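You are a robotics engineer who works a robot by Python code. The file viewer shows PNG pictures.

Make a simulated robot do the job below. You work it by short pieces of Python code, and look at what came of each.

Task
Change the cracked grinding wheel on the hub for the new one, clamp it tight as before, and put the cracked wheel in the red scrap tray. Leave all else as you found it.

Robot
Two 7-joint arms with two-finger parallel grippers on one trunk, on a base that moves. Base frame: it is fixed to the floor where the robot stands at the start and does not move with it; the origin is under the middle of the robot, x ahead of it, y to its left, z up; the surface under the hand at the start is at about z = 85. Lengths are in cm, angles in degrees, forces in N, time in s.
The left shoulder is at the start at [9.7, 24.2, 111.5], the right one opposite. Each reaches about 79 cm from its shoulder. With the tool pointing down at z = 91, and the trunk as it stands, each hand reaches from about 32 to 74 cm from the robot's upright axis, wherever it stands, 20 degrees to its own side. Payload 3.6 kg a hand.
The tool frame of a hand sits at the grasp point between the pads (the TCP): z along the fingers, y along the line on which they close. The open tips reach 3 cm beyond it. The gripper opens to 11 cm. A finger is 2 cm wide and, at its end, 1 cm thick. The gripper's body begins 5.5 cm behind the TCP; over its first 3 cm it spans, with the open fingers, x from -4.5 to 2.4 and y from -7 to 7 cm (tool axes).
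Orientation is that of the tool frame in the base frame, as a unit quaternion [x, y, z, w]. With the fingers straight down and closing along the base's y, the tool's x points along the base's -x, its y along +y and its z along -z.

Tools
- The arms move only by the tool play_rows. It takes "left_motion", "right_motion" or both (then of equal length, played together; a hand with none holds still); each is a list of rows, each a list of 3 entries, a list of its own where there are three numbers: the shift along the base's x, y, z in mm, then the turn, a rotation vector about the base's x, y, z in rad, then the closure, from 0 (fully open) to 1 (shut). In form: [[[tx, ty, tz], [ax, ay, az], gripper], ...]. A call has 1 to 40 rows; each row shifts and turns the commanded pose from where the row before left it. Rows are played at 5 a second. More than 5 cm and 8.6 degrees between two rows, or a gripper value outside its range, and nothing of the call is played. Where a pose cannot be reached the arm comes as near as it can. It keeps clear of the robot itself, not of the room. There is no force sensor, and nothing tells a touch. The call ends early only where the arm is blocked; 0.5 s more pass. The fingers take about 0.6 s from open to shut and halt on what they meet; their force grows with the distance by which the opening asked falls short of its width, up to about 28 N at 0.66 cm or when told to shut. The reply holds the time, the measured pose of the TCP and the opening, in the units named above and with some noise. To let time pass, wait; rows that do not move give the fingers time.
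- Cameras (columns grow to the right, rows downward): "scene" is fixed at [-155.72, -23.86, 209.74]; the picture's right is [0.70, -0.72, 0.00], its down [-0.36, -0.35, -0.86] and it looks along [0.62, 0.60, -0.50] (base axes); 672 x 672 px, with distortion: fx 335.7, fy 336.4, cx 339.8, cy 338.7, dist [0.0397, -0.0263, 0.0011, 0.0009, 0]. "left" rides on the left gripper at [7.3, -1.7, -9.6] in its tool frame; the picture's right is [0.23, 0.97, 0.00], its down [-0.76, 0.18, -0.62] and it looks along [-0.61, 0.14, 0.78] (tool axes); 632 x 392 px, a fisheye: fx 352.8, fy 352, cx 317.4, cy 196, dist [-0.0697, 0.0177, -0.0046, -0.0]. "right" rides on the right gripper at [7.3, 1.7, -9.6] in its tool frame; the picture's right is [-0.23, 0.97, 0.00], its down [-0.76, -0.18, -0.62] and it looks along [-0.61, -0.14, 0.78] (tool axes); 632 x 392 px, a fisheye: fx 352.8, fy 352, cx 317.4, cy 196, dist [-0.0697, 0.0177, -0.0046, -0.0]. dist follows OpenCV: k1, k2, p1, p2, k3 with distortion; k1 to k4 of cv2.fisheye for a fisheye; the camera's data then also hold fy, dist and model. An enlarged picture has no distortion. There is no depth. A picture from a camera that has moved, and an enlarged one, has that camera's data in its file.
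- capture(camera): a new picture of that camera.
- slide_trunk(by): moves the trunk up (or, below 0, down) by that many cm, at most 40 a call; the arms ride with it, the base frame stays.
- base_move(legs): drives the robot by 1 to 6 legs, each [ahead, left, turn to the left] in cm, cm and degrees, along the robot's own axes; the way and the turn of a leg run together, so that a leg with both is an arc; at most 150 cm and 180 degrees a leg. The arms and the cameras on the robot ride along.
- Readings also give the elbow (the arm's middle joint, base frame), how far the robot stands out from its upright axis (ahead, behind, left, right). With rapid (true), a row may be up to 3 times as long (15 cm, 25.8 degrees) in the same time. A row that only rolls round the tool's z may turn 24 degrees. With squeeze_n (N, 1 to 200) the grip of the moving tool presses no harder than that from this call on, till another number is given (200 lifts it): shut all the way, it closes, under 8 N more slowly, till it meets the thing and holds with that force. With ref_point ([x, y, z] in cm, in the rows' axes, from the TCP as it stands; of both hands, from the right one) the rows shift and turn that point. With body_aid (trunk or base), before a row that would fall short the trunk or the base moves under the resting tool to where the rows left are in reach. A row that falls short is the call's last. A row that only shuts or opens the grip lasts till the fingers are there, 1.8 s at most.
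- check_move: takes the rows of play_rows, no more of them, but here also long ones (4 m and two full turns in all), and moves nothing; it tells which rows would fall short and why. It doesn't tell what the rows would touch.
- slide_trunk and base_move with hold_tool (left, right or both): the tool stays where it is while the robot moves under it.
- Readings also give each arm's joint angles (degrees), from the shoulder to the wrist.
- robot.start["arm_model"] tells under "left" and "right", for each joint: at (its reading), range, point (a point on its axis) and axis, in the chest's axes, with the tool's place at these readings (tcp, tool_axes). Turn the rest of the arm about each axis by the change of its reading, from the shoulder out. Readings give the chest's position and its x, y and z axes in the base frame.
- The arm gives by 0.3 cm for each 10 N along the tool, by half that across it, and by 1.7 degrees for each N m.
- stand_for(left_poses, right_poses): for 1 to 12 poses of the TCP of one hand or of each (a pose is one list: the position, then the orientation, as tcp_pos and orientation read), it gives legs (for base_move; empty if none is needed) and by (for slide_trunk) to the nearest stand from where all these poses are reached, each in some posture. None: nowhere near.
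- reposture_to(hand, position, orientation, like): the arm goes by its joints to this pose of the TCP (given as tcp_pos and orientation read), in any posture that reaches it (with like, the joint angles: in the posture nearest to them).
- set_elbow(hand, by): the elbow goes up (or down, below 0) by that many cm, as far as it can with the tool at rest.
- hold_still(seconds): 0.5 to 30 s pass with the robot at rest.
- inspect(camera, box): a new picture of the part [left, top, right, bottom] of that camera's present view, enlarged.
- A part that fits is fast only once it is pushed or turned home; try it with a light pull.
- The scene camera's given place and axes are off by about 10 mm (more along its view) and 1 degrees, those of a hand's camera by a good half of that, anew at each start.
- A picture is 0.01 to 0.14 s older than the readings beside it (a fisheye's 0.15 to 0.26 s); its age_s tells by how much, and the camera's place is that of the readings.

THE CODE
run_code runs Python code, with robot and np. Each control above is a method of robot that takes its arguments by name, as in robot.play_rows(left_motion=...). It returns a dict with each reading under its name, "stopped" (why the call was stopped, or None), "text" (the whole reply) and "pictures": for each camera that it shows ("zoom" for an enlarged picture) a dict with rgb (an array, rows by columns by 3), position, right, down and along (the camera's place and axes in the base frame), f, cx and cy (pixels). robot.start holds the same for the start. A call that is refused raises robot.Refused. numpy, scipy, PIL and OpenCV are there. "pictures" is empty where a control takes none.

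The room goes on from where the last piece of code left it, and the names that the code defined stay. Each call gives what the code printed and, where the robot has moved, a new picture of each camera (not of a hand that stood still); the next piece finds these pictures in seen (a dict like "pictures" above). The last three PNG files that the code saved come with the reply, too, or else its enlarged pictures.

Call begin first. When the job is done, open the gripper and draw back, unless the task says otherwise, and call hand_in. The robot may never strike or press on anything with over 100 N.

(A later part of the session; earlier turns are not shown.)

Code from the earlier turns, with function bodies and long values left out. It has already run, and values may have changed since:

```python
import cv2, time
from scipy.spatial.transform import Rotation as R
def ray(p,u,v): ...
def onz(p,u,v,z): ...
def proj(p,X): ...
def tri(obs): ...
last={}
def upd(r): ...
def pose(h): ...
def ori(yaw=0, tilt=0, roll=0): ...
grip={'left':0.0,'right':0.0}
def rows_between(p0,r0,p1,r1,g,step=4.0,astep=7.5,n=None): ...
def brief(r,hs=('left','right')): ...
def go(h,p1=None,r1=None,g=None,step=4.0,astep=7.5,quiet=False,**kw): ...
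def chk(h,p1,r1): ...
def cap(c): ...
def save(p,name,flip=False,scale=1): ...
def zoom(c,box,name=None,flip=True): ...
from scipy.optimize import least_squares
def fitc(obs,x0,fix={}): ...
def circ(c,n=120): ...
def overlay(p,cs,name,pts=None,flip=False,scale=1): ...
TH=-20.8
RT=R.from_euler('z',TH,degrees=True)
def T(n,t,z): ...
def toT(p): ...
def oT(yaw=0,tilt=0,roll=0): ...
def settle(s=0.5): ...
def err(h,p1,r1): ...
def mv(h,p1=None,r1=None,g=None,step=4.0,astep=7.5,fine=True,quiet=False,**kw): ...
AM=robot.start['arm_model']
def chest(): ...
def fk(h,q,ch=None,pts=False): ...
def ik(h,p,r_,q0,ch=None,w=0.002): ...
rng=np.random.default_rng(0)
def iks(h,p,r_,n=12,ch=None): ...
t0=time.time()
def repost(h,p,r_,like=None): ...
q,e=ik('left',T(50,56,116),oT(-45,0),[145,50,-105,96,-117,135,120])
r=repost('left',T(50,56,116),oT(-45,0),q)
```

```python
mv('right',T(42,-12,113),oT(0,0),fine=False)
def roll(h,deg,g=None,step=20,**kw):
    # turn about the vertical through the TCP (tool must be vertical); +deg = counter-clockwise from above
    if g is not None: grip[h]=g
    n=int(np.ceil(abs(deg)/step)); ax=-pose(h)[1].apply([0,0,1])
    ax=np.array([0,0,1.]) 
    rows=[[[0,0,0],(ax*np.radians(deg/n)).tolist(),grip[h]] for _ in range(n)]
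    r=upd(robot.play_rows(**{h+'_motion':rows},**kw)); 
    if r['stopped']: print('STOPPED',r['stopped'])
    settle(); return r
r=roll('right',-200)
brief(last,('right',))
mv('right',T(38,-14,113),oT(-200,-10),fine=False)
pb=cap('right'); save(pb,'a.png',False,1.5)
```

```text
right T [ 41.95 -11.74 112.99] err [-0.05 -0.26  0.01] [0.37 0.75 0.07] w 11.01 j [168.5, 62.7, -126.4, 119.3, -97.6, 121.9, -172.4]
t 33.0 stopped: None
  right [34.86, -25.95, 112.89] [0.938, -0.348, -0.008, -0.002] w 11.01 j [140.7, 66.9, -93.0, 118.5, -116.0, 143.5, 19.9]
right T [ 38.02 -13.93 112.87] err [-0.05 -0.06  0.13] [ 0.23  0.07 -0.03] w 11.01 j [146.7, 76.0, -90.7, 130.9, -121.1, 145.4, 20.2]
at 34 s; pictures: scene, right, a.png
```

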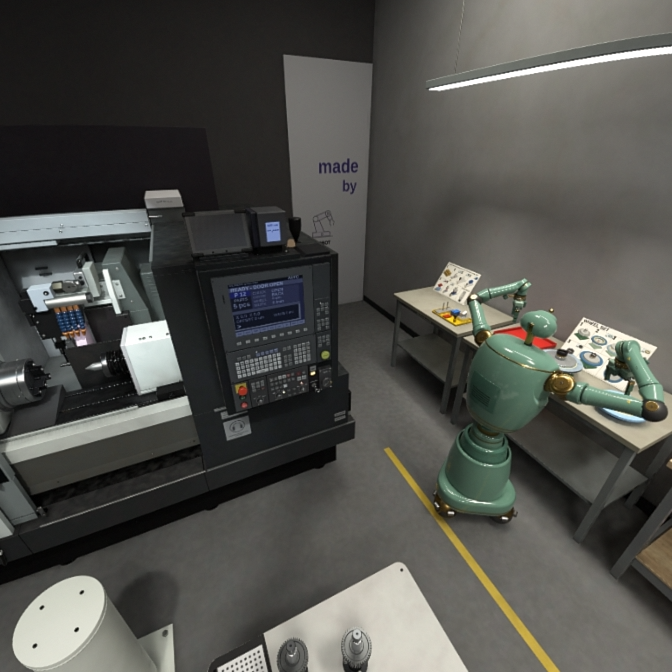

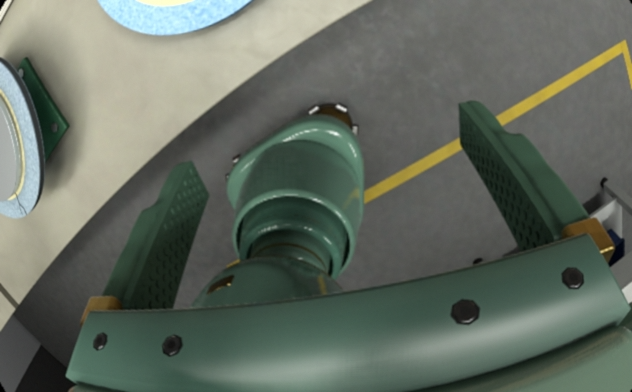

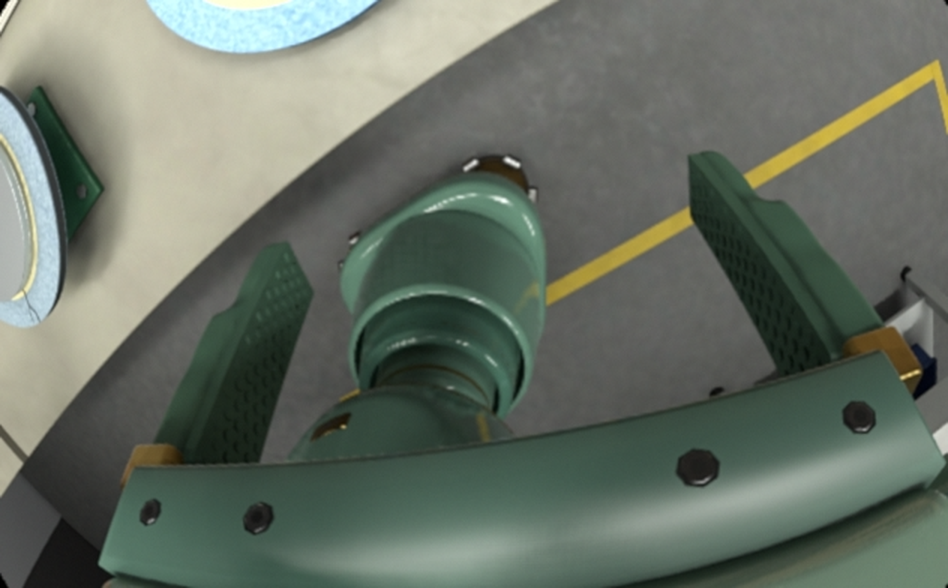

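```python
for nm,uv,z in [('fr wheel',(313,108),6),('fl wheel',(233,160),6),('body',(270,139),15),('edge',(250,76),85),('edge',(100,218),85),('edge',(370,1),85)]:
    print(nm,toT(onz(pb,*uv,z)))
r=robot.inspect(camera='scene',box=[420,330,600,540])
```

```text
fr wheel [20.7   4.06  6.  ]
fl wheel [20.5  40.03  6.  ]
body [21.21 20.17 15.  ]
edge [42.45 -6.54 85.  ]
edge [40.57 27.42 85.  ]
edge [ 42.56 -22.34  85.  ]
at 34 s; pictures: 050_zoom.png
```

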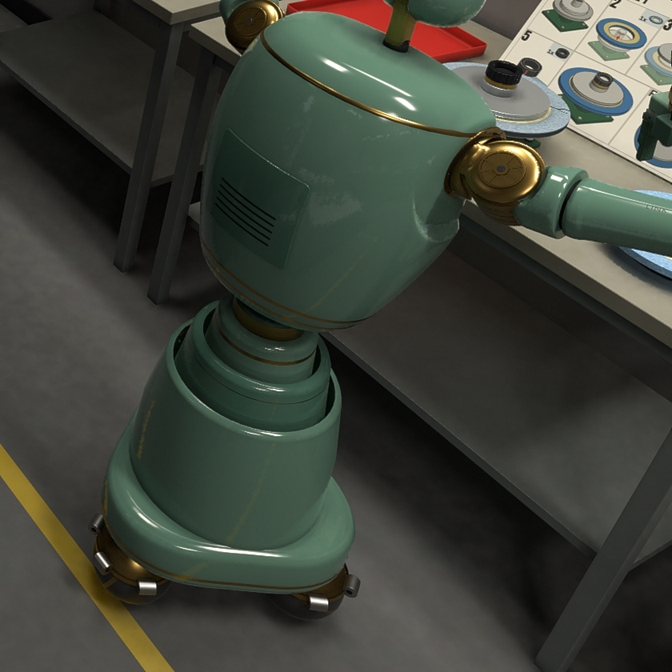

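```python
def ch_at(n,t,dz=0):
    cp,cr=chest(); b=toT([*last['robot x, y, heading'][:2],0])
    return cp+T(n-b[0],t-b[1],dz),cr
for st in [(11,9,0),(11,9,6)]:
  ch=ch_at(*st); print(st)
  for nm,(n,t,z) in {'hub':(61.3,26.6,97),'hubup':(61.3,26.6,108),'new':(61.8,-11,90),'newup':(61.8,-11,108)}.items():
    for h,s,q0 in (('left',1,[130,50,-95,90,-115,130,70]),('right',-1,[130,50,-95,90,-100,120,100])):
        q,e=ik(h,T(n,t+s*14,z),oT(-90*s,0),q0,ch); P=fk(h,q,ch,True)[2]
        print(nm,h,np.round(q),round(e,2),np.round(toT(P[3])))
```

```text
(11, 9, 0)
hub left [ 113.   60.  -95.  104. -121.  113.   97.] 0.0 [ 39.  59. 114.]
hub right [ 113.    3.  -95.   80. -113.  106.  132.] 0.0 [ 51. -15. 117.]
hubup left [ 128.   56.  -96.   97. -121.  130.   85.] 0.0 [ 39.  57. 120.]
hubup right [ 126.    2.  -94.   72. -105.  116.  122.] 0.0 [ 49. -14. 124.]
new left [  97.    1.  -87.   76. -132.  111.  129.] 0.0 [ 52.  30. 109.]
new right [ 111.   60. -106.  101. -117.   97.  101.] 0.0 [ 38. -41. 114.]
newup left [ 120.   -2.  -85.   67. -120.  126.  118.] 0.0 [ 50.  29. 121.]
newup right [ 136.   56. -108.   94. -114.  123.   84.] 0.0 [ 37. -40. 122.]
(11, 9, 6)
hub left [ 105.   61.  -96.  105. -122.  104.  102.] 0.0 [ 39.  59. 118.]
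hub right [ 106.    3.  -97.   81. -117.  101.  135.] 0.0 [ 52. -15. 119.]
hubup left [ 119.   59.  -95.  102. -121.  121.   92.] 0.0 [ 39.  58. 123.]
hubup right [ 119.    3.  -94.   78. -109.  110.  128.] 0.0 [ 51. -14. 126.]
new left [  90.   -0.  -89.   74. -136.  106.  131.] 0.0 [ 51.  30. 111.]
new right [ 103.   59. -107.   99. -118.   88.  105.] 0.0 [ 39. -41. 117.]
newup left [ 112.   -0.  -85.   73. -124.  121.  123.] 0.0 [ 51.  30. 123.]
newup right [ 127.   59. -106.   99. -114.  114.   91.] 0.0 [ 38. -41. 125.]
at 34 s; pictures: none, as the robot has not moved
```

```python
mv('right',T(46,-6,114),oT(-200,0),fine=False)
r=upd(robot.base_move(legs=[[7,-10.5,0]])); settle(1.0)
print(r['stopped'],toT([*last['robot x, y, heading'][:2],0]),last['robot x, y, heading'],last['stands out'])
mv('left',T(52,58,116),oT(-45,0),fine=False)
HUB=np.array([61.35,26.6])
mv('right',T(61.35,26.6,113),oT(-200,0))
```

```text
right T [ 46.04  -6.38 114.43] err [ 0.1   0.37 -0.43] [-0.11  0.04 -0.05] w 11.01 j [135.9, 53.9, -89.3, 109.9, -114.1, 139.1, 27.4]
None [10.53  9.18  0.  ] [13.1, 4.84, -21.0] [51.5, 30.2, 57.1, 54.2]
left T [ 52.04  58.02 115.83] err [-0.04 -0.01  0.17] [0.06 0.1  0.21] w 11.0 j [170.7, 72.9, -129.5, 90.6, -140.7, 158.0, 81.8]
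right T [ 60.56  22.75 112.92] err [2.11 3.32 0.08] [-0.11  0.04  0.06] w 11.01 j [129.8, -23.5, -90.7, 35.3, -112.3, 129.8, 34.3]
at 44 s; pictures: scene, right, left
```

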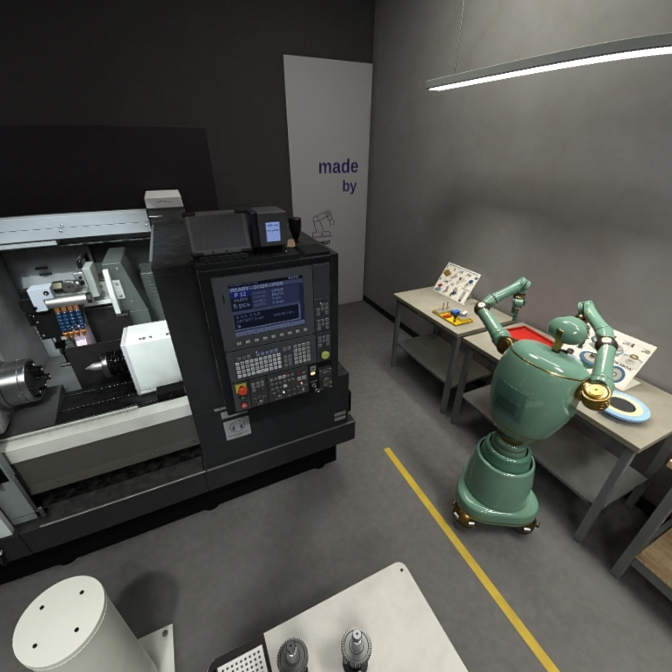

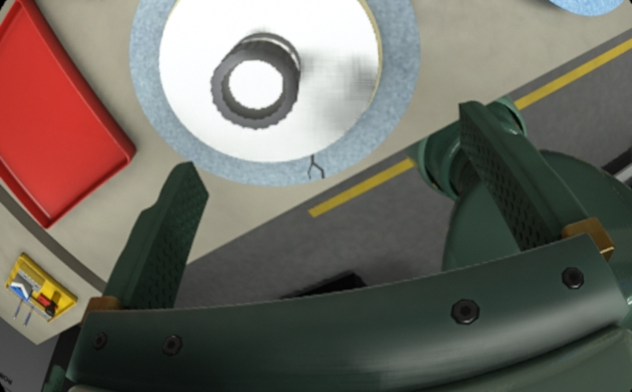

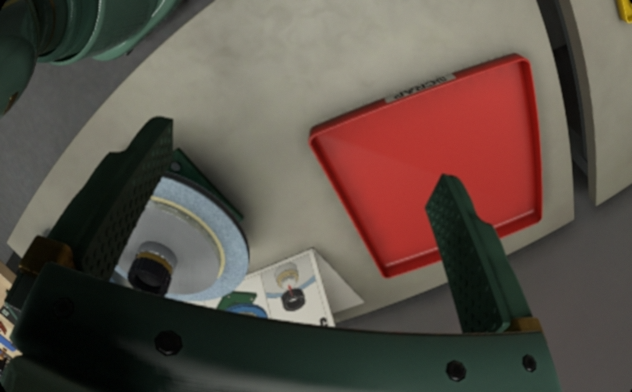

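```python
mv('right',T(56,12,112),oT(-250,0),fine=False)
r=upd(robot.slide_trunk(by=6)); settle(1.0); print(r['stopped'],last['chest position'],last['chest axes'],last['trunk travel left (down, up)'])
views={'left':[],'right':[]}
def snap(h):
    settle(0.6)
    p=cap(h); P,Q=pose(h)
    p=dict(p); p['tcp']=P; p['rot']=Q; p['hand']=h
    return p
def zoomat(h,X,half=90,name=None,flip=False):
    p=cap(h); u,v=proj(p,X)[0]
    u=np.clip(u,half,632-half); v=np.clip(v,half,392-half)
    z=dict(zoom(h,[u-half,v-half,u+half,v+half],name,flip)); z['tcp'],z['rot']=pose(h); z['hand']=h
    return z
def calview(h):
    p=snap(h); z=zoomat(h,T(*HUB,96.4),150); views[h].append((p,z)); return p,z
def sheet(ims,name,cols=3,size=420):
    ims=[cv2.resize(np.asarray(i['rgb'] if isinstance(i,dict) else i).astype(np.uint8),(size,int(size*np.asarray(i['rgb'] if isinstance(i,dict) else i).shape[0]/np.asarray(i['rgb'] if isinstance(i,dict) else i).shape[1])),interpolation=cv2.INTER_AREA) for i in ims]
    while len(ims)%cols: ims.append(np.zeros_like(ims[0]))
    save(np.vstack([np.hstack(ims[i:i+cols]) for i in range(0,len(ims),cols)]),name)
for (n,t,z,yaw,tilt) in [(58,10,112,-270,0),(60,14,116,-270,-15),(63,18,112,-225,-10),(62,21,112,-180,-15),(54,10,110,-310,5),(50,14,114,-330,0)]:
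    mv('right',T(n,t,z),oT(yaw,tilt),fine=False); calview('right')
sheet([v[1] for v in views['right']],'a.png')
```

```text
right T [ 56.05  12.39 111.74] err [-0.19 -0.35  0.26] [ 0.16 -0.    0.01] w 11.01 j [121.6, 3.6, -78.5, 82.1, -120.6, 132.2, 103.9]
None [18.46, 2.57, 117.83] [[0.9209, -0.3575, -0.1551], [0.3618, 0.9322, -0.0003], [0.1447, -0.0559, 0.9879]] [-29.2, 47.1]
right T [ 57.75  10.19 111.9 ] err [ 0.16 -0.27  0.1 ] [-0.12 -0.22  0.39] w 11.01 j [117.7, 7.8, -90.1, 82.3, -110.7, 116.7, 126.0]
right T [ 60.17  13.91 116.34] err [-0.13  0.14 -0.34] [-0.01  0.19 -0.03] w 11.01 j [129.2, -14.0, -105.5, 50.8, -109.8, 133.1, 100.8]
right T [ 63.1   18.05 111.79] err [-0.11 -0.    0.21] [ 0.31  0.31 -0.25] w 11.01 j [122.3, -16.0, -102.6, 49.6, -108.7, 115.0, 69.1]
right T [ 62.19  20.8  111.83] err [-0.1   0.25  0.17] [-0.01 -0.16  0.24] w 11.01 j [123.2, -13.0, -99.3, 60.7, -108.1, 102.2, 40.3]
right T [ 53.76   9.99 110.21] err [ 0.23 -0.08 -0.21] [ 0.13  0.01 -0.26] w 11.01 j [103.5, 11.4, -74.2, 98.7, -131.3, 127.5, 172.2]
right T [ 49.86  14.04 114.08] err [ 0.11 -0.09 -0.08] [ 0.12 -0.1  -0.2 ] w 11.01 j [100.8, -2.2, -62.7, 92.1, -158.2, 160.9, 173.6]
at 67 s; pictures: scene, right, left, a.png
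```

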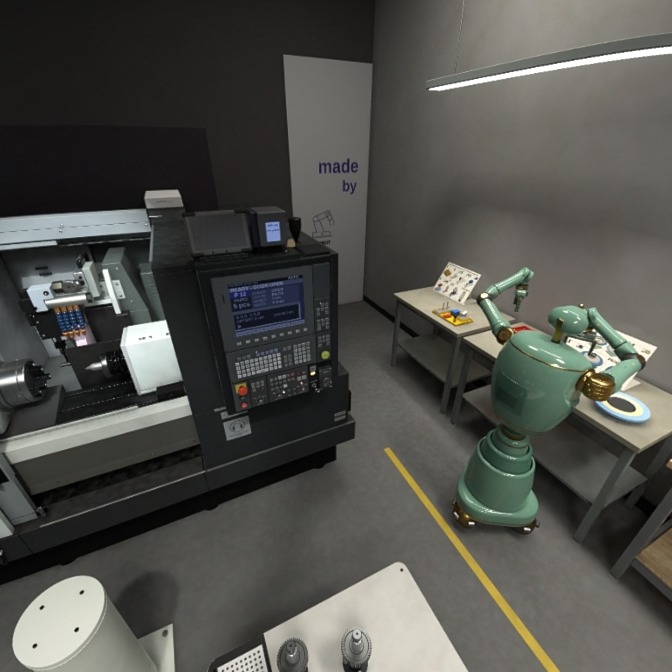

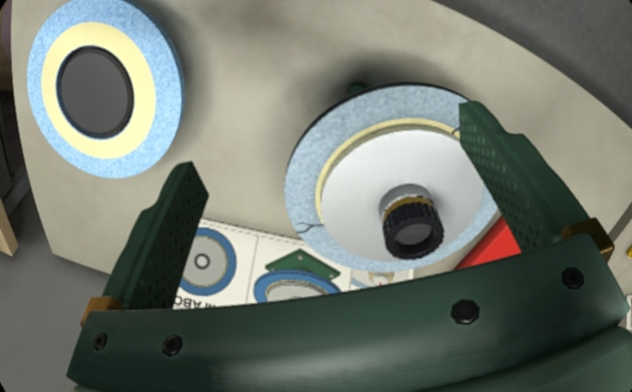

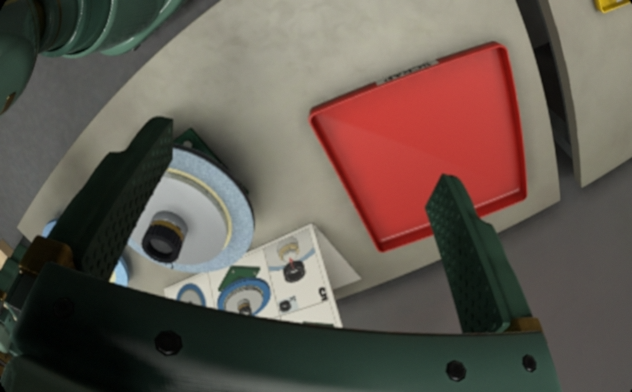

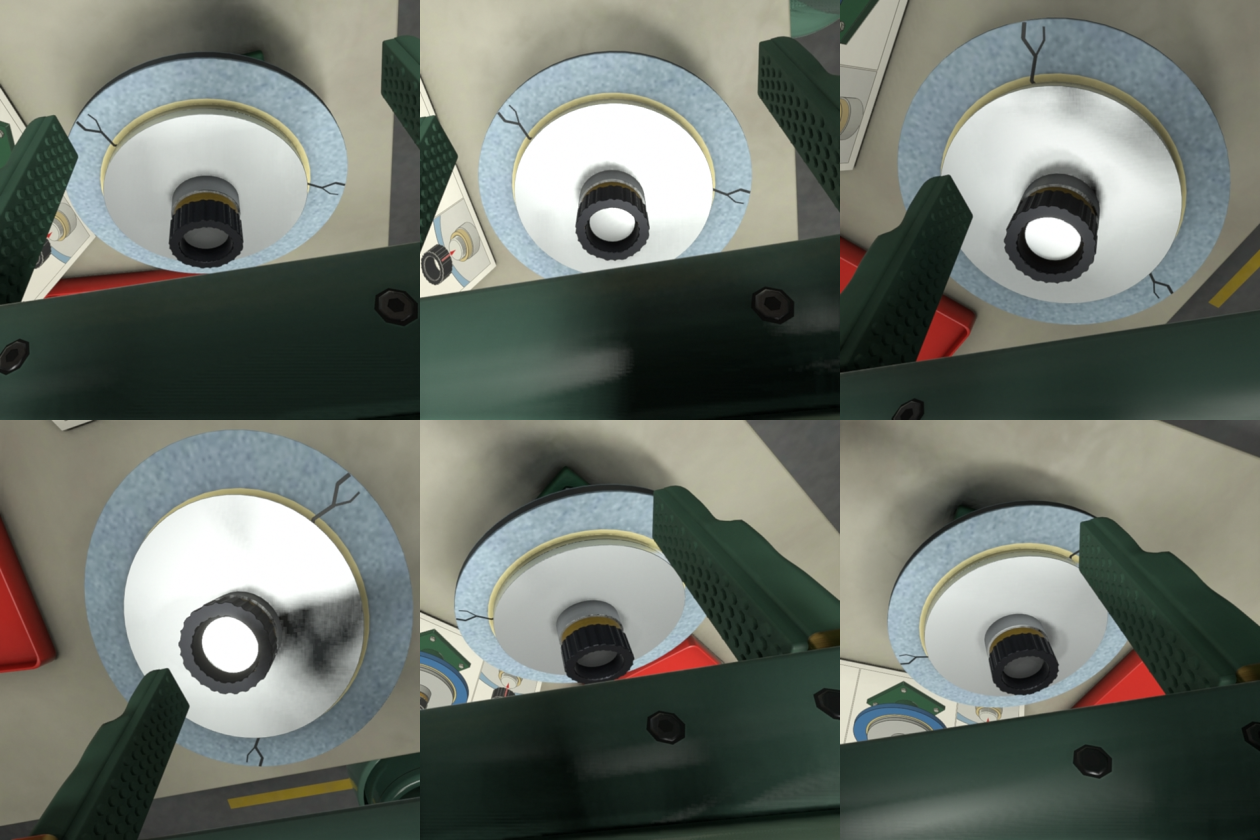

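```python
mv('right',T(54,8,114),oT(-290,0),fine=False)
mv('right',T(56,-6,112),oT(-270,0),fine=False)
mv('left',T(56,44,114),oT(-60,0),fine=False)
for (n,t,z,yaw,tilt) in [(58,40,112,-80,0),(52,32,112,-30,0),(56,28,110,10,-10),(61.35,26.6,110,-45,0),(61.35,26.6,110,-135,0),(61.35,26.6,110,-225,0),(64,36,114,-130,-10),(62,38,117,-90,-15)]:
    if abs(((yaw-0)))>0:
        pass
    mv('left',T(n,t,z),oT(yaw,tilt),fine=False); calview('left')
sheet([v[1] for v in views['left']],'a.png',4,330)
```

```text
right T [ 54.1    7.9  113.81] err [-0.06  0.13  0.19] [-0.06 -0.15  0.27] w 11.01 j [107.6, 11.2, -72.2, 93.5, -133.4, 139.7, 141.6]
right T [ 55.84  -6.19 112.47] err [ 0.22  0.13 -0.47] [-0.32  0.06  0.14] w 11.01 j [108.9, 35.8, -76.7, 105.0, -126.5, 134.2, 111.9]
left T [ 56.12  43.83 113.95] err [-0.06  0.21  0.05] [-0.32 -0.03 -0.29] w 11.0 j [125.5, 63.7, -95.5, 102.7, -123.8, 133.7, 111.7]
left T [ 58.06  40.2  112.07] err [-0.13 -0.16 -0.07] [ 0.22 -0.26  0.23] w 11.0 j [121.2, 58.3, -94.7, 101.7, -120.2, 127.0, 99.5]
left T [ 51.94  32.02 112.02] err [ 0.04 -0.04 -0.02] [ 0.05  0.1  -0.23] w 11.0 j [112.7, 54.0, -80.9, 118.1, -120.4, 130.6, 170.0]
left T [ 54.75  29.16 110.46] err [ 0.75 -1.53 -0.46] [ 1.58  2.67 12.36] w 11.0 j [94.5, 41.7, -61.3, 106.8, -151.1, 162.5, 173.6]
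left T [ 61.48  26.56 109.97] err [-0.11  0.08  0.03] [-0.22 -0.13 -0.04] w 11.0 j [101.9, 35.8, -73.0, 94.8, -139.3, 139.5, 142.0]
left T [ 61.31  26.63 110.22] err [ 0.03 -0.04 -0.22] [-0.34 -0.07 -0.04] w 11.0 j [111.3, 37.3, -86.0, 95.2, -123.1, 125.5, 60.6]
left T [ 61.27  26.57 109.88] err [0.09 0.   0.12] [-0.24 -0.8   0.12] w 11.0 j [118.1, 37.1, -96.1, 94.7, -112.3, 115.9, -26.0]
left T [ 63.94  35.89 114.02] err [ 0.09  0.09 -0.02] [-0.4   0.22 -0.26] w 11.0 j [121.2, 44.5, -94.1, 92.4, -130.2, 128.6, 51.1]
left T [ 62.16  38.28 117.07] err [-0.25 -0.2  -0.07] [0.06 0.1  0.17] w 11.0 j [130.3, 41.9, -103.5, 88.5, -132.4, 140.2, 79.0]
at 99 s; pictures: scene, right, left, a.png
```

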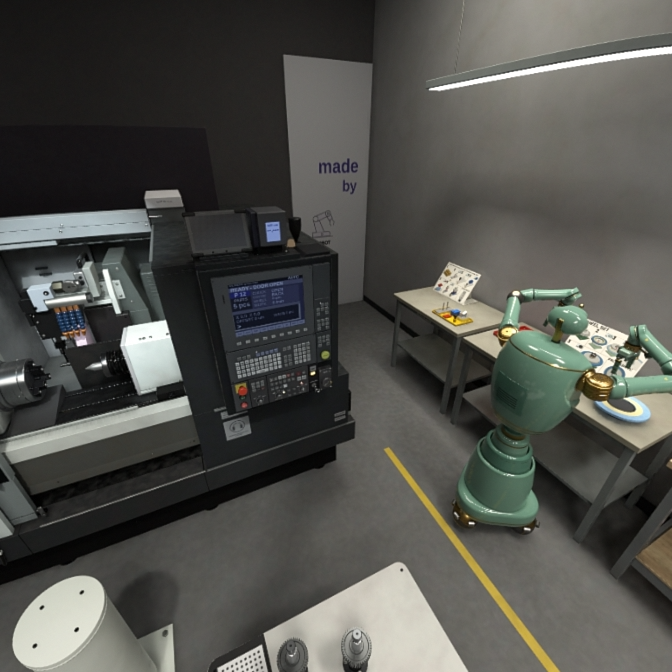

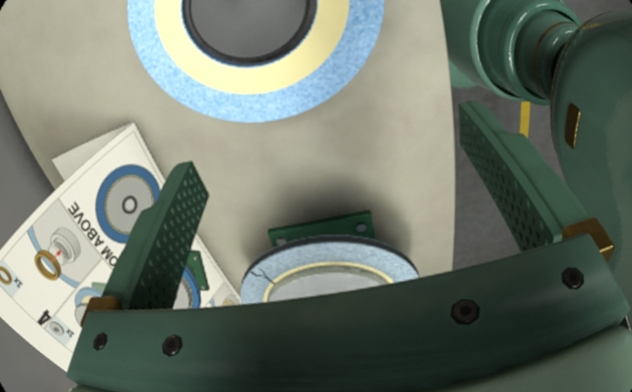

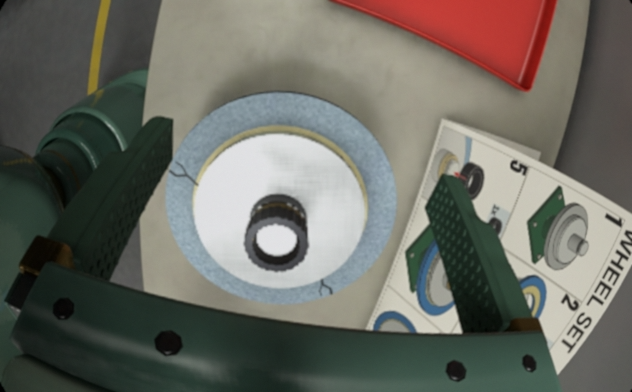

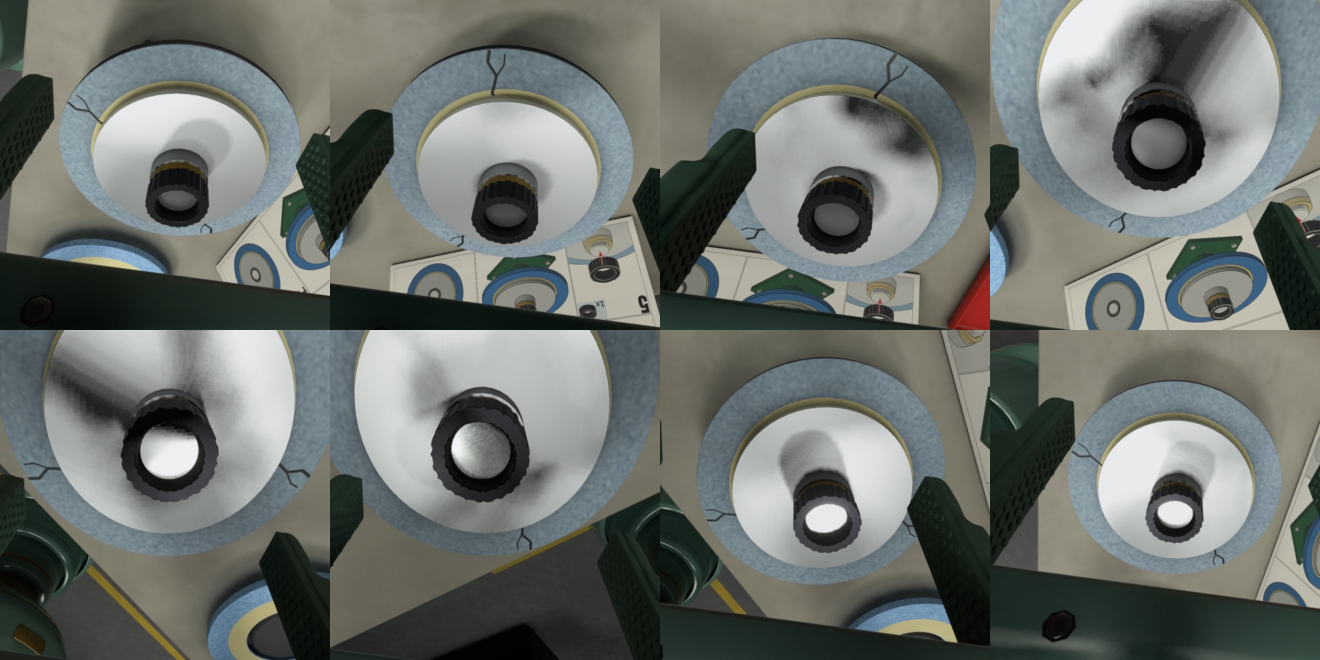

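```python
def rectify(p,c,z,half,res=0.05):
    g=np.arange(-half,half+1e-6,res)
    N,Tt=np.meshgrid(c[0]-g,c[1]-g,indexing='ij')   # up = +n, left = +t
    X=RT.apply(np.stack([N.ravel(),Tt.ravel(),np.full(N.size,z)],1))
    q=proj(p,X).astype(np.float32).reshape(*N.shape,2)
    return cv2.remap(np.asarray(p['rgb']).astype(np.uint8),q[...,0],q[...,1],cv2.INTER_LINEAR)
allv=views['left']+views['right']
rs=[rectify(v[1],HUB,96.4,15,0.05) for v in allv]
sheet(rs,'a.png',5,280)
save(rs[10],'b.png')
```

```text
at 99 s; pictures: a.png, b.png
```

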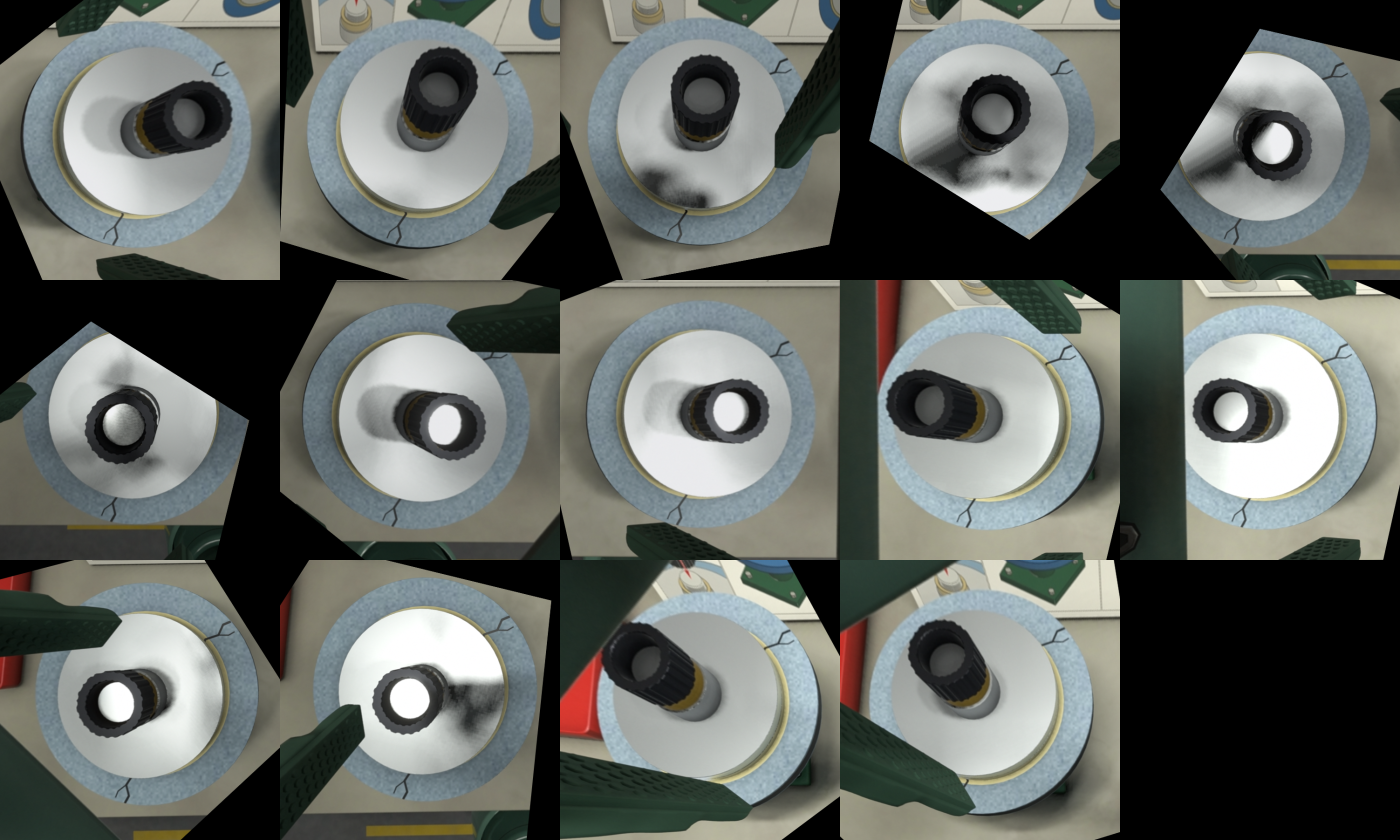

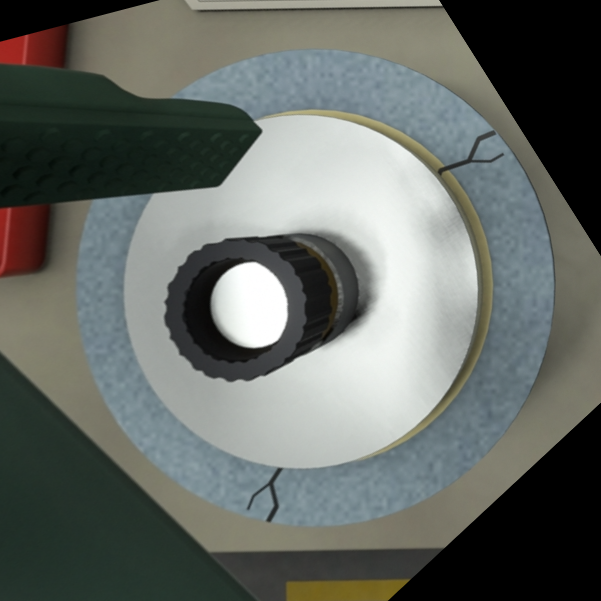

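```python
from scipy.ndimage import map_coordinates, gaussian_filter1d
def sample(p,X):
    q=proj(p,X); im=np.asarray(p['rgb']).astype(float); H,W=im.shape[:2]
    ok=(q[:,0]>1)&(q[:,0]<W-2)&(q[:,1]>1)&(q[:,1]<H-2)&((np.atleast_2d(X)-p['position'])@p['along']>0)
    c=np.stack([map_coordinates(im[...,k],[q[:,1],q[:,0]],order=1) for k in range(3)],1)
    return c,ok,q
def blue_edge(p,cT,z,r0,r1,sign=-1,angs=np.arange(0,360,6),thr=12):
    out=[]
    rr=np.arange(r0,r1,0.02)
    for a in np.radians(angs):
        X=RT.apply(np.stack([cT[0]+rr*np.cos(a),cT[1]+rr*np.sin(a),np.full(len(rr),z)],1))
        c,ok,q=sample(p,X)
        if not ok.all(): continue
        if ((c[:,1]>c[:,0]+6)&(c[:,1]>c[:,2]+2)&(c.sum(1)<200)).sum()>8: continue
        s=gaussian_filter1d(c[:,2]-c[:,0],1.5); d=np.gradient(s)*sign
        i=np.argmax(d)
        if i<12 or i>len(rr)-13: continue
        a_in,a_out=(s[i-12:i-6].mean(),s[i+6:i+12].mean()) if sign<0 else (s[i+6:i+12].mean(),s[i-12:i-6].mean())
        if a_in<thr or a_in-a_out<thr: continue
        out.append(q[i])
    return np.array(out).reshape(-1,2)
def unrect(p,c,z,half,res,col,row):
    return proj(p,T(c[0]+half-row*res,c[1]+half-col*res,z))[0]
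obs=[]
for i,(pf,pz) in enumerate(allv):
    e=blue_edge(pz,HUB,96.4,10.3,13.8)
    cr=[]
    g=cv2.cvtColor(rs[i],cv2.COLOR_RGB2GRAY); g0=cv2.cvtColor(rs[10],cv2.COLOR_RGB2GRAY)
    for k,(cx,cy) in enumerate([(478,155),(267,492)]):
        tp=g0[cy-14:cy+15,cx-14:cx+15]; w=g[cy-55:cy+56,cx-55:cx+56]
        m=cv2.matchTemplate(w,tp,cv2.TM_CCOEFF_NORMED); _,mx,_,loc=cv2.minMaxLoc(m)
        if mx>0.75: cr.append((k,unrect(pz,HUB,96.4,15,0.05,cx-55+14+loc[0],cy-55+14+loc[1])))
    obs.append((pz,e,cr)); print(i,len(e),[(k,np.round(c)) for k,c in cr])
def corr(p,cal):
    # cal: 3 shift (cm, tool axes), 3 rotvec (tool axes)
    Q=p['rot']; dR=Q*R.from_rotvec(cal[3:6])*Q.inv(); o=dict(p)
    o['position']=np.array(p['position'])+Q.apply(cal[:3])
    for k in('right','down','along'): o[k]=dR.apply(np.array(p[k]))
    return o
def rays_pin(p,uv):
    d=np.outer((uv[:,0]-p['cx'])/p['f'],p['right'])+np.outer((uv[:,1]-p['cy'])/p['f'],p['down'])+np.array(p['along'])
    return d
def onz_pin(p,uv,z):
    d=rays_pin(p,np.atleast_2d(uv)); return np.array(p['position'])+d*((z-p['position'][2])/d[:,2])[:,None]
def res(x):
    cal={'left':x[:6],'right':x[6:12]}; c=x[12:16]; cr=x[16:20].reshape(2,2); out=[]
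    for p,e,crs in obs:
        q=corr(p,cal[p['hand']])
        X=onz_pin(q,e,c[2]); out.append(np.hypot(X[:,0]-c[0],X[:,1]-c[1])-c[3])
        for k,uv in crs: out.append(3*(onz_pin(q,uv,c[2])[0,:2]-cr[k]))
    out.append(x[[0,1,2,6,7,8]]/0.5*0.15); out.append(x[[3,4,5,9,10,11]]/0.01*0.15)
    return np.concatenate(out)
x0=np.r_[np.zeros(12),T(*HUB,96.4),12,T(68,17.5,0)[:2],T(52,28,0)[:2]]
s=least_squares(res,x0,loss='soft_l1',f_scale=0.1,x_scale='jac')
x=s.x; print(x[:3],np.degrees(x[3:6]),x[6:9],np.degrees(x[9:12])); print(toT(x[12:15]),x[15], 'rms',np.sqrt(np.mean(s.fun**2)),np.median(abs(s.fun)))
CAL={'left':x[:6],'right':x[6:12]}
for p,e,crs in obs:
    q=corr(p,CAL[p['hand']]); X=onz_pin(q,e,x[14])
    f=least_squares(lambda c:np.hypot(X[:,0]-c[0],X[:,1]-c[1])-c[2],[x[12],x[13],12],loss='soft_l1',f_scale=0.03)
    print(p['hand'],toT([f.x[0],f.x[1],0])[:2],round(f.x[2],2),round(np.median(abs(f.fun)),3))
```

```text
0 51 [(0, array([392., 434.])), (1, array([162., 206.]))]
1 47 [(0, array([248., 456.])), (1, array([319., 132.]))]
2 41 [(0, array([180., 443.])), (1, array([445., 145.]))]
3 22 [(0, array([247., 424.]))]
4 18 [(0, array([559., 278.])), (1, array([ 80., 267.]))]
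5 13 [(1, array([369., 400.]))]
6 48 [(1, array([112., 352.]))]
7 53 [(0, array([434., 435.])), (1, array([184., 237.]))]
8 41 [(0, array([144., 192.])), (1, array([493., 283.]))]
9 42 [(0, array([142., 179.])), (1, array([470., 294.]))]
10 44 [(0, array([293.,  70.])), (1, array([477., 430.]))]
11 41 [(0, array([511., 117.])), (1, array([383., 499.]))]
12 28 [(0, array([ 76., 294.]))]
13 40 [(0, array([107., 358.]))]
[0.25 0.3  0.55] [ 0.16  0.5  -0.19] [-0.13 -0.5   0.22] [-0.35  0.18  0.49]
[62.29 26.8  94.84] 12.564242147199765 rms 0.09669377605572281 0.04077277782173816
left [62.34 26.83] 12.54 0.014
left [62.3  26.83] 12.56 0.014
left [62.21 26.78] 12.59 0.011
left [62.3  26.74] 12.56 0.008
left [62.29 26.8 ] 12.55 0.007
left [62.21 26.73] 12.58 0.009
left [62.27 26.88] 12.54 0.008
left [62.31 26.73] 12.57 0.012
right [62.3  26.79] 12.59 0.015
right [62.3  26.78] 12.53 0.015
right [62.2  26.76] 12.51 0.012
right [62.39 26.8 ] 12.58 0.007
right [62.24 26.71] 12.56 0.02
right [62.31 26.78] 12.58 0.01
at 99 s; pictures: none, as the robot has not moved
```

```python
HUB=toT(x[12:15])[:2].copy()
def C(p): return corr(p,CAL[p['hand']])
def tool2base(h,P):
    a,b=pose(h); return a+b.apply(np.array(P,float))
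ims=[]
for h in ('left','right'):
    for s_ in (-1,1):
        z=zoomat(h,tool2base(h,[0,5.8*s_,2]),55)
        pts=tool2base(h,[[xx,yy*s_,3] for xx in(-1,1) for yy in (5.5,6.5)])
        im=np.asarray(z['rgb']).astype(np.uint8).copy(); im=np.clip(im.astype(float)*1.6,0,255).astype(np.uint8)
        for u,v in proj(C(z),pts): cv2.drawMarker(im,(int(u),int(v)),(255,0,0),cv2.MARKER_CROSS,14,2)
        for u,v in proj(z,pts): cv2.drawMarker(im,(int(u),int(v)),(255,255,0),cv2.MARKER_TILTED_CROSS,10,1)
        ims.append(im)
sheet(ims,'a.png',2,632)
```

```text
at 99 s; pictures: a.png
```

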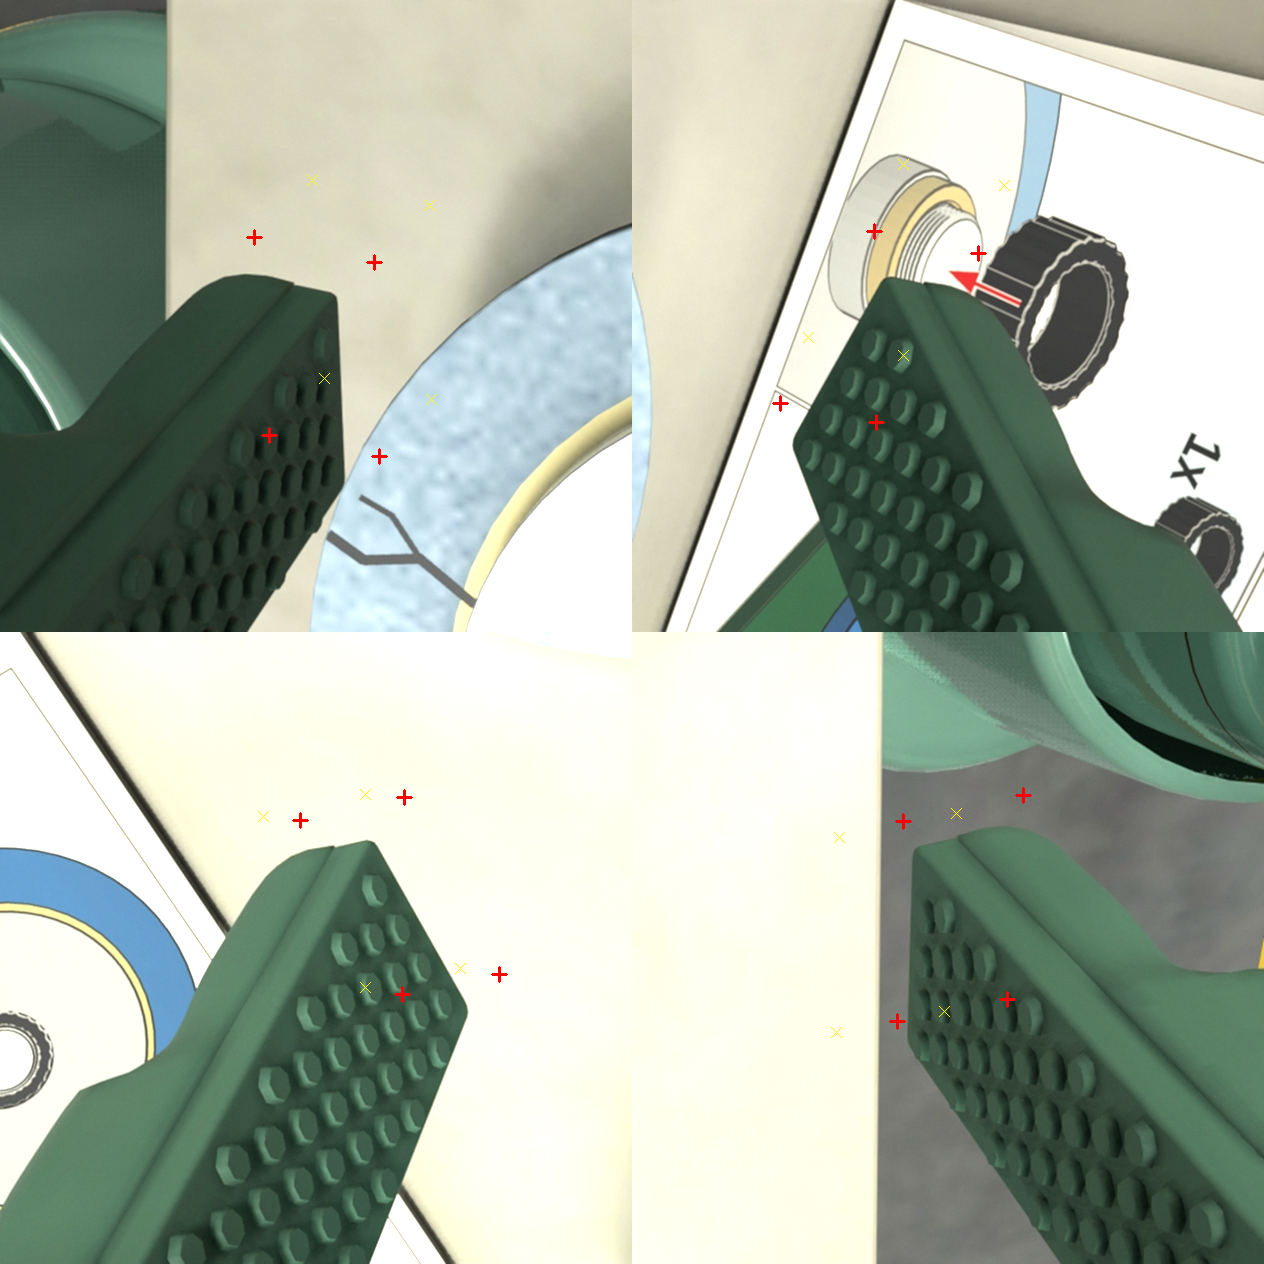

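```python
FZ={}
for h in ('left','right'):
    for s_ in (-1,1): FZ[h,s_]=zoomat(h,tool2base(h,[0,5.8*s_,2]),55)
def intool(p):
    q=C(p); o=dict(q); Qi=p['rot'].inv()
    o['position']=Qi.apply(q['position']-p['tcp'])
    for k in('right','down','along'): o[k]=Qi.apply(q[k])
    return o
FP={('left',-1):[(337,292),(345,485)],('left',1):[(254,276),(160,445)],('right',-1):[(373,208),(468,380)],('right',1):[(282,218),(276,408)]}
for s_ in (-1,1):
    for k in (0,1):
        print(s_,k,tri([(intool(FZ[h,s_]),*FP[h,s_][k]) for h in('left','right')]))
for key in FZ:
    p=intool(FZ[key]); print(key,p['position'])
    for uv in FP[key]:
        d=ray(p,*uv); o=p['position']
        print('   y=5.5:',o+d*(5.5*key[1]-o[1])/d[1],' z=2.6',o+d*(2.6-o[2])/d[2],' z=3',o+d*(3-o[2])/d[2])
```

```text
-1 0 (array([ 1.  , -5.59,  2.34]), [np.float64(0.0016066503778746747), np.float64(0.0016066503778757722)])
-1 1 (array([-0.87, -5.57,  2.27]), [np.float64(0.007129526714566298), np.float64(0.007129526714566782)])
1 0 (array([1.14, 5.27, 2.09]), [np.float64(0.0365628114468605), np.float64(0.03656281144686143)])
1 1 (array([-0.7 ,  5.27,  2.08]), [np.float64(0.07067171456906882), np.float64(0.07067171456906966)])
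('left', -1) [ 7.4  -1.4  -9.19]
   y=5.5: [ 1.14 -5.5   2.1 ]  z=2.6 [ 0.86 -5.68  2.6 ]  z=3 [ 0.64 -5.83  3.  ]
   y=5.5: [-0.74 -5.5   2.09]  z=2.6 [-1.11 -5.69  2.6 ]  z=3 [-1.4  -5.83  3.  ]
('left', 1) [ 7.4  -1.4  -9.19]
   y=5.5: [0.88 5.5  2.47]  z=2.6 [0.81 5.58 2.6 ]  z=3 [0.59 5.81 3.  ]
   y=5.5: [-1.05  5.5   2.45]  z=2.6 [-1.16  5.59  2.6 ]  z=3 [-1.45  5.82  3.  ]
('right', -1) [ 7.03  1.18 -9.46]
   y=5.5: [ 1.08 -5.5   2.18]  z=2.6 [ 0.87 -5.74  2.6 ]  z=3 [ 0.66 -5.97  3.  ]
   y=5.5: [-0.79 -5.5   2.17]  z=2.6 [-1.08 -5.75  2.6 ]  z=3 [-1.35 -5.98  3.  ]
('right', 1) [ 7.03  1.18 -9.46]
   y=5.5: [0.86 5.5  2.72]  z=2.6 [0.92 5.46 2.6 ]  z=3 [0.72 5.6  3.  ]
   y=5.5: [-1.03  5.5   2.7 ]  z=2.6 [-0.96  5.46  2.6 ]  z=3 [-1.22  5.61  3.  ]
at 99 s; pictures: 169_zoom.png, 171_zoom.png, 173_zoom.png
```

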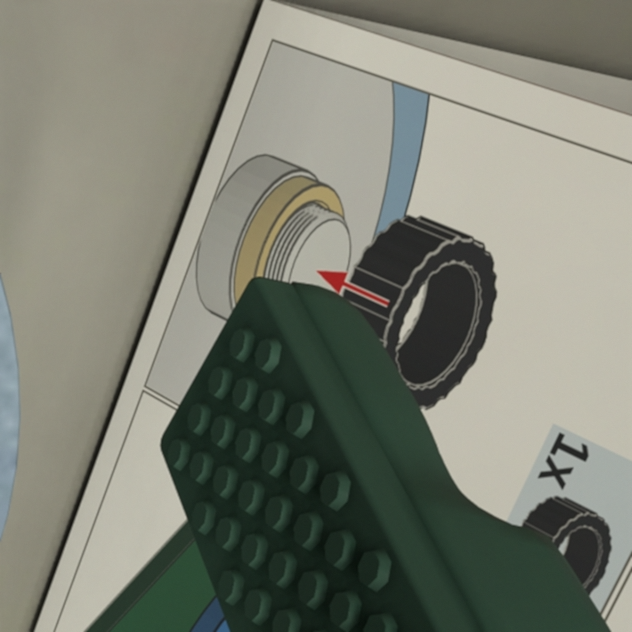

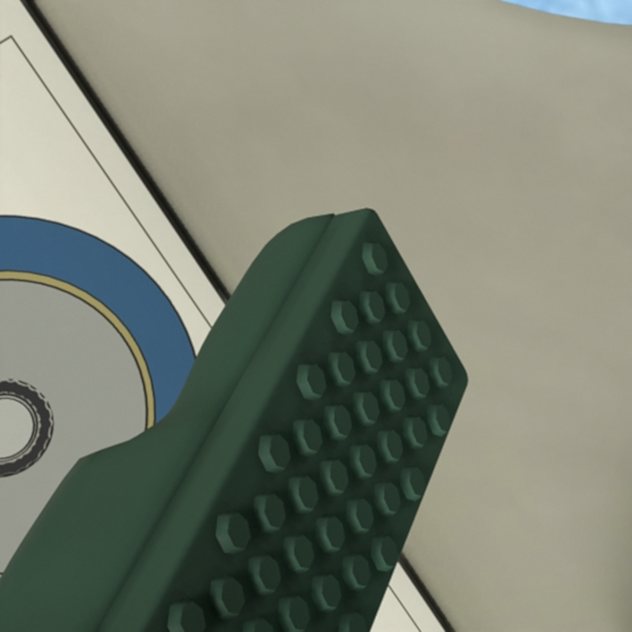

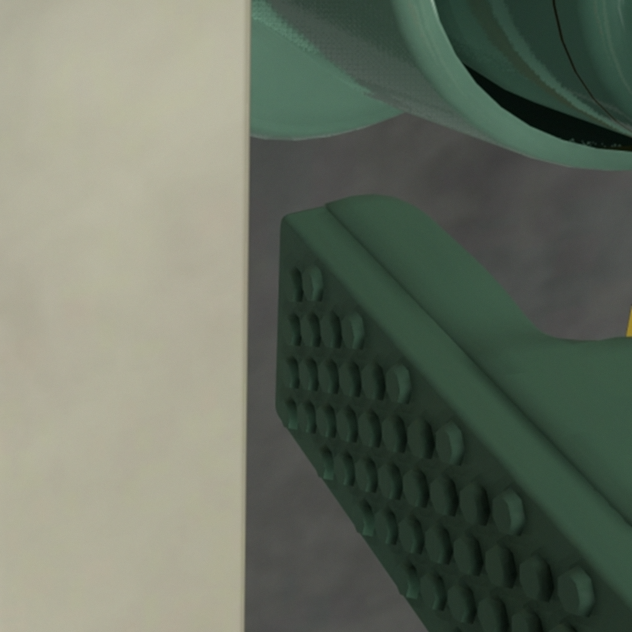

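```python
TIP=2.55
mv('left',T(*HUB,108),oT(-135,0))
nut0_top=zoomat('left',T(*HUB,101),70,'a.png')
mv('left',T(62.3,46,112),oT(-90,0),fine=False)
chk('right',T(62.3,9,104),oT(-270,25))
mv('right',T(62.3,4,104),oT(-270,25),fine=False)
settle()
side0=zoomat('right',T(*HUB,98.5),50,'b.png')
side0w=zoomat('right',T(*HUB,94),130,'c.png')
```

```text
left T [ 62.56  26.8  108.15] err [-0.25  0.09 -0.15] [ 0.05 -0.22 -0.04] w 11.0 j [111.4, 37.1, -90.6, 93.5, -119.6, 118.8, 62.1]
left T [ 62.55  45.92 111.78] err [-0.21  0.17  0.22] [ 0.16 -0.03 -0.18] w 11.0 j [118.6, 57.3, -94.3, 86.4, -126.2, 128.9, 74.2]
every row is in reach
right T [ 62.52   3.91 103.84] err [-0.17  0.17  0.16] [ 0.21 -0.19  0.2 ] w 11.01 j [84.6, 25.0, -63.2, 91.9, -125.8, 107.5, 118.8]
at 107 s; pictures: scene, right, left, a.png, b.png, c.png
```

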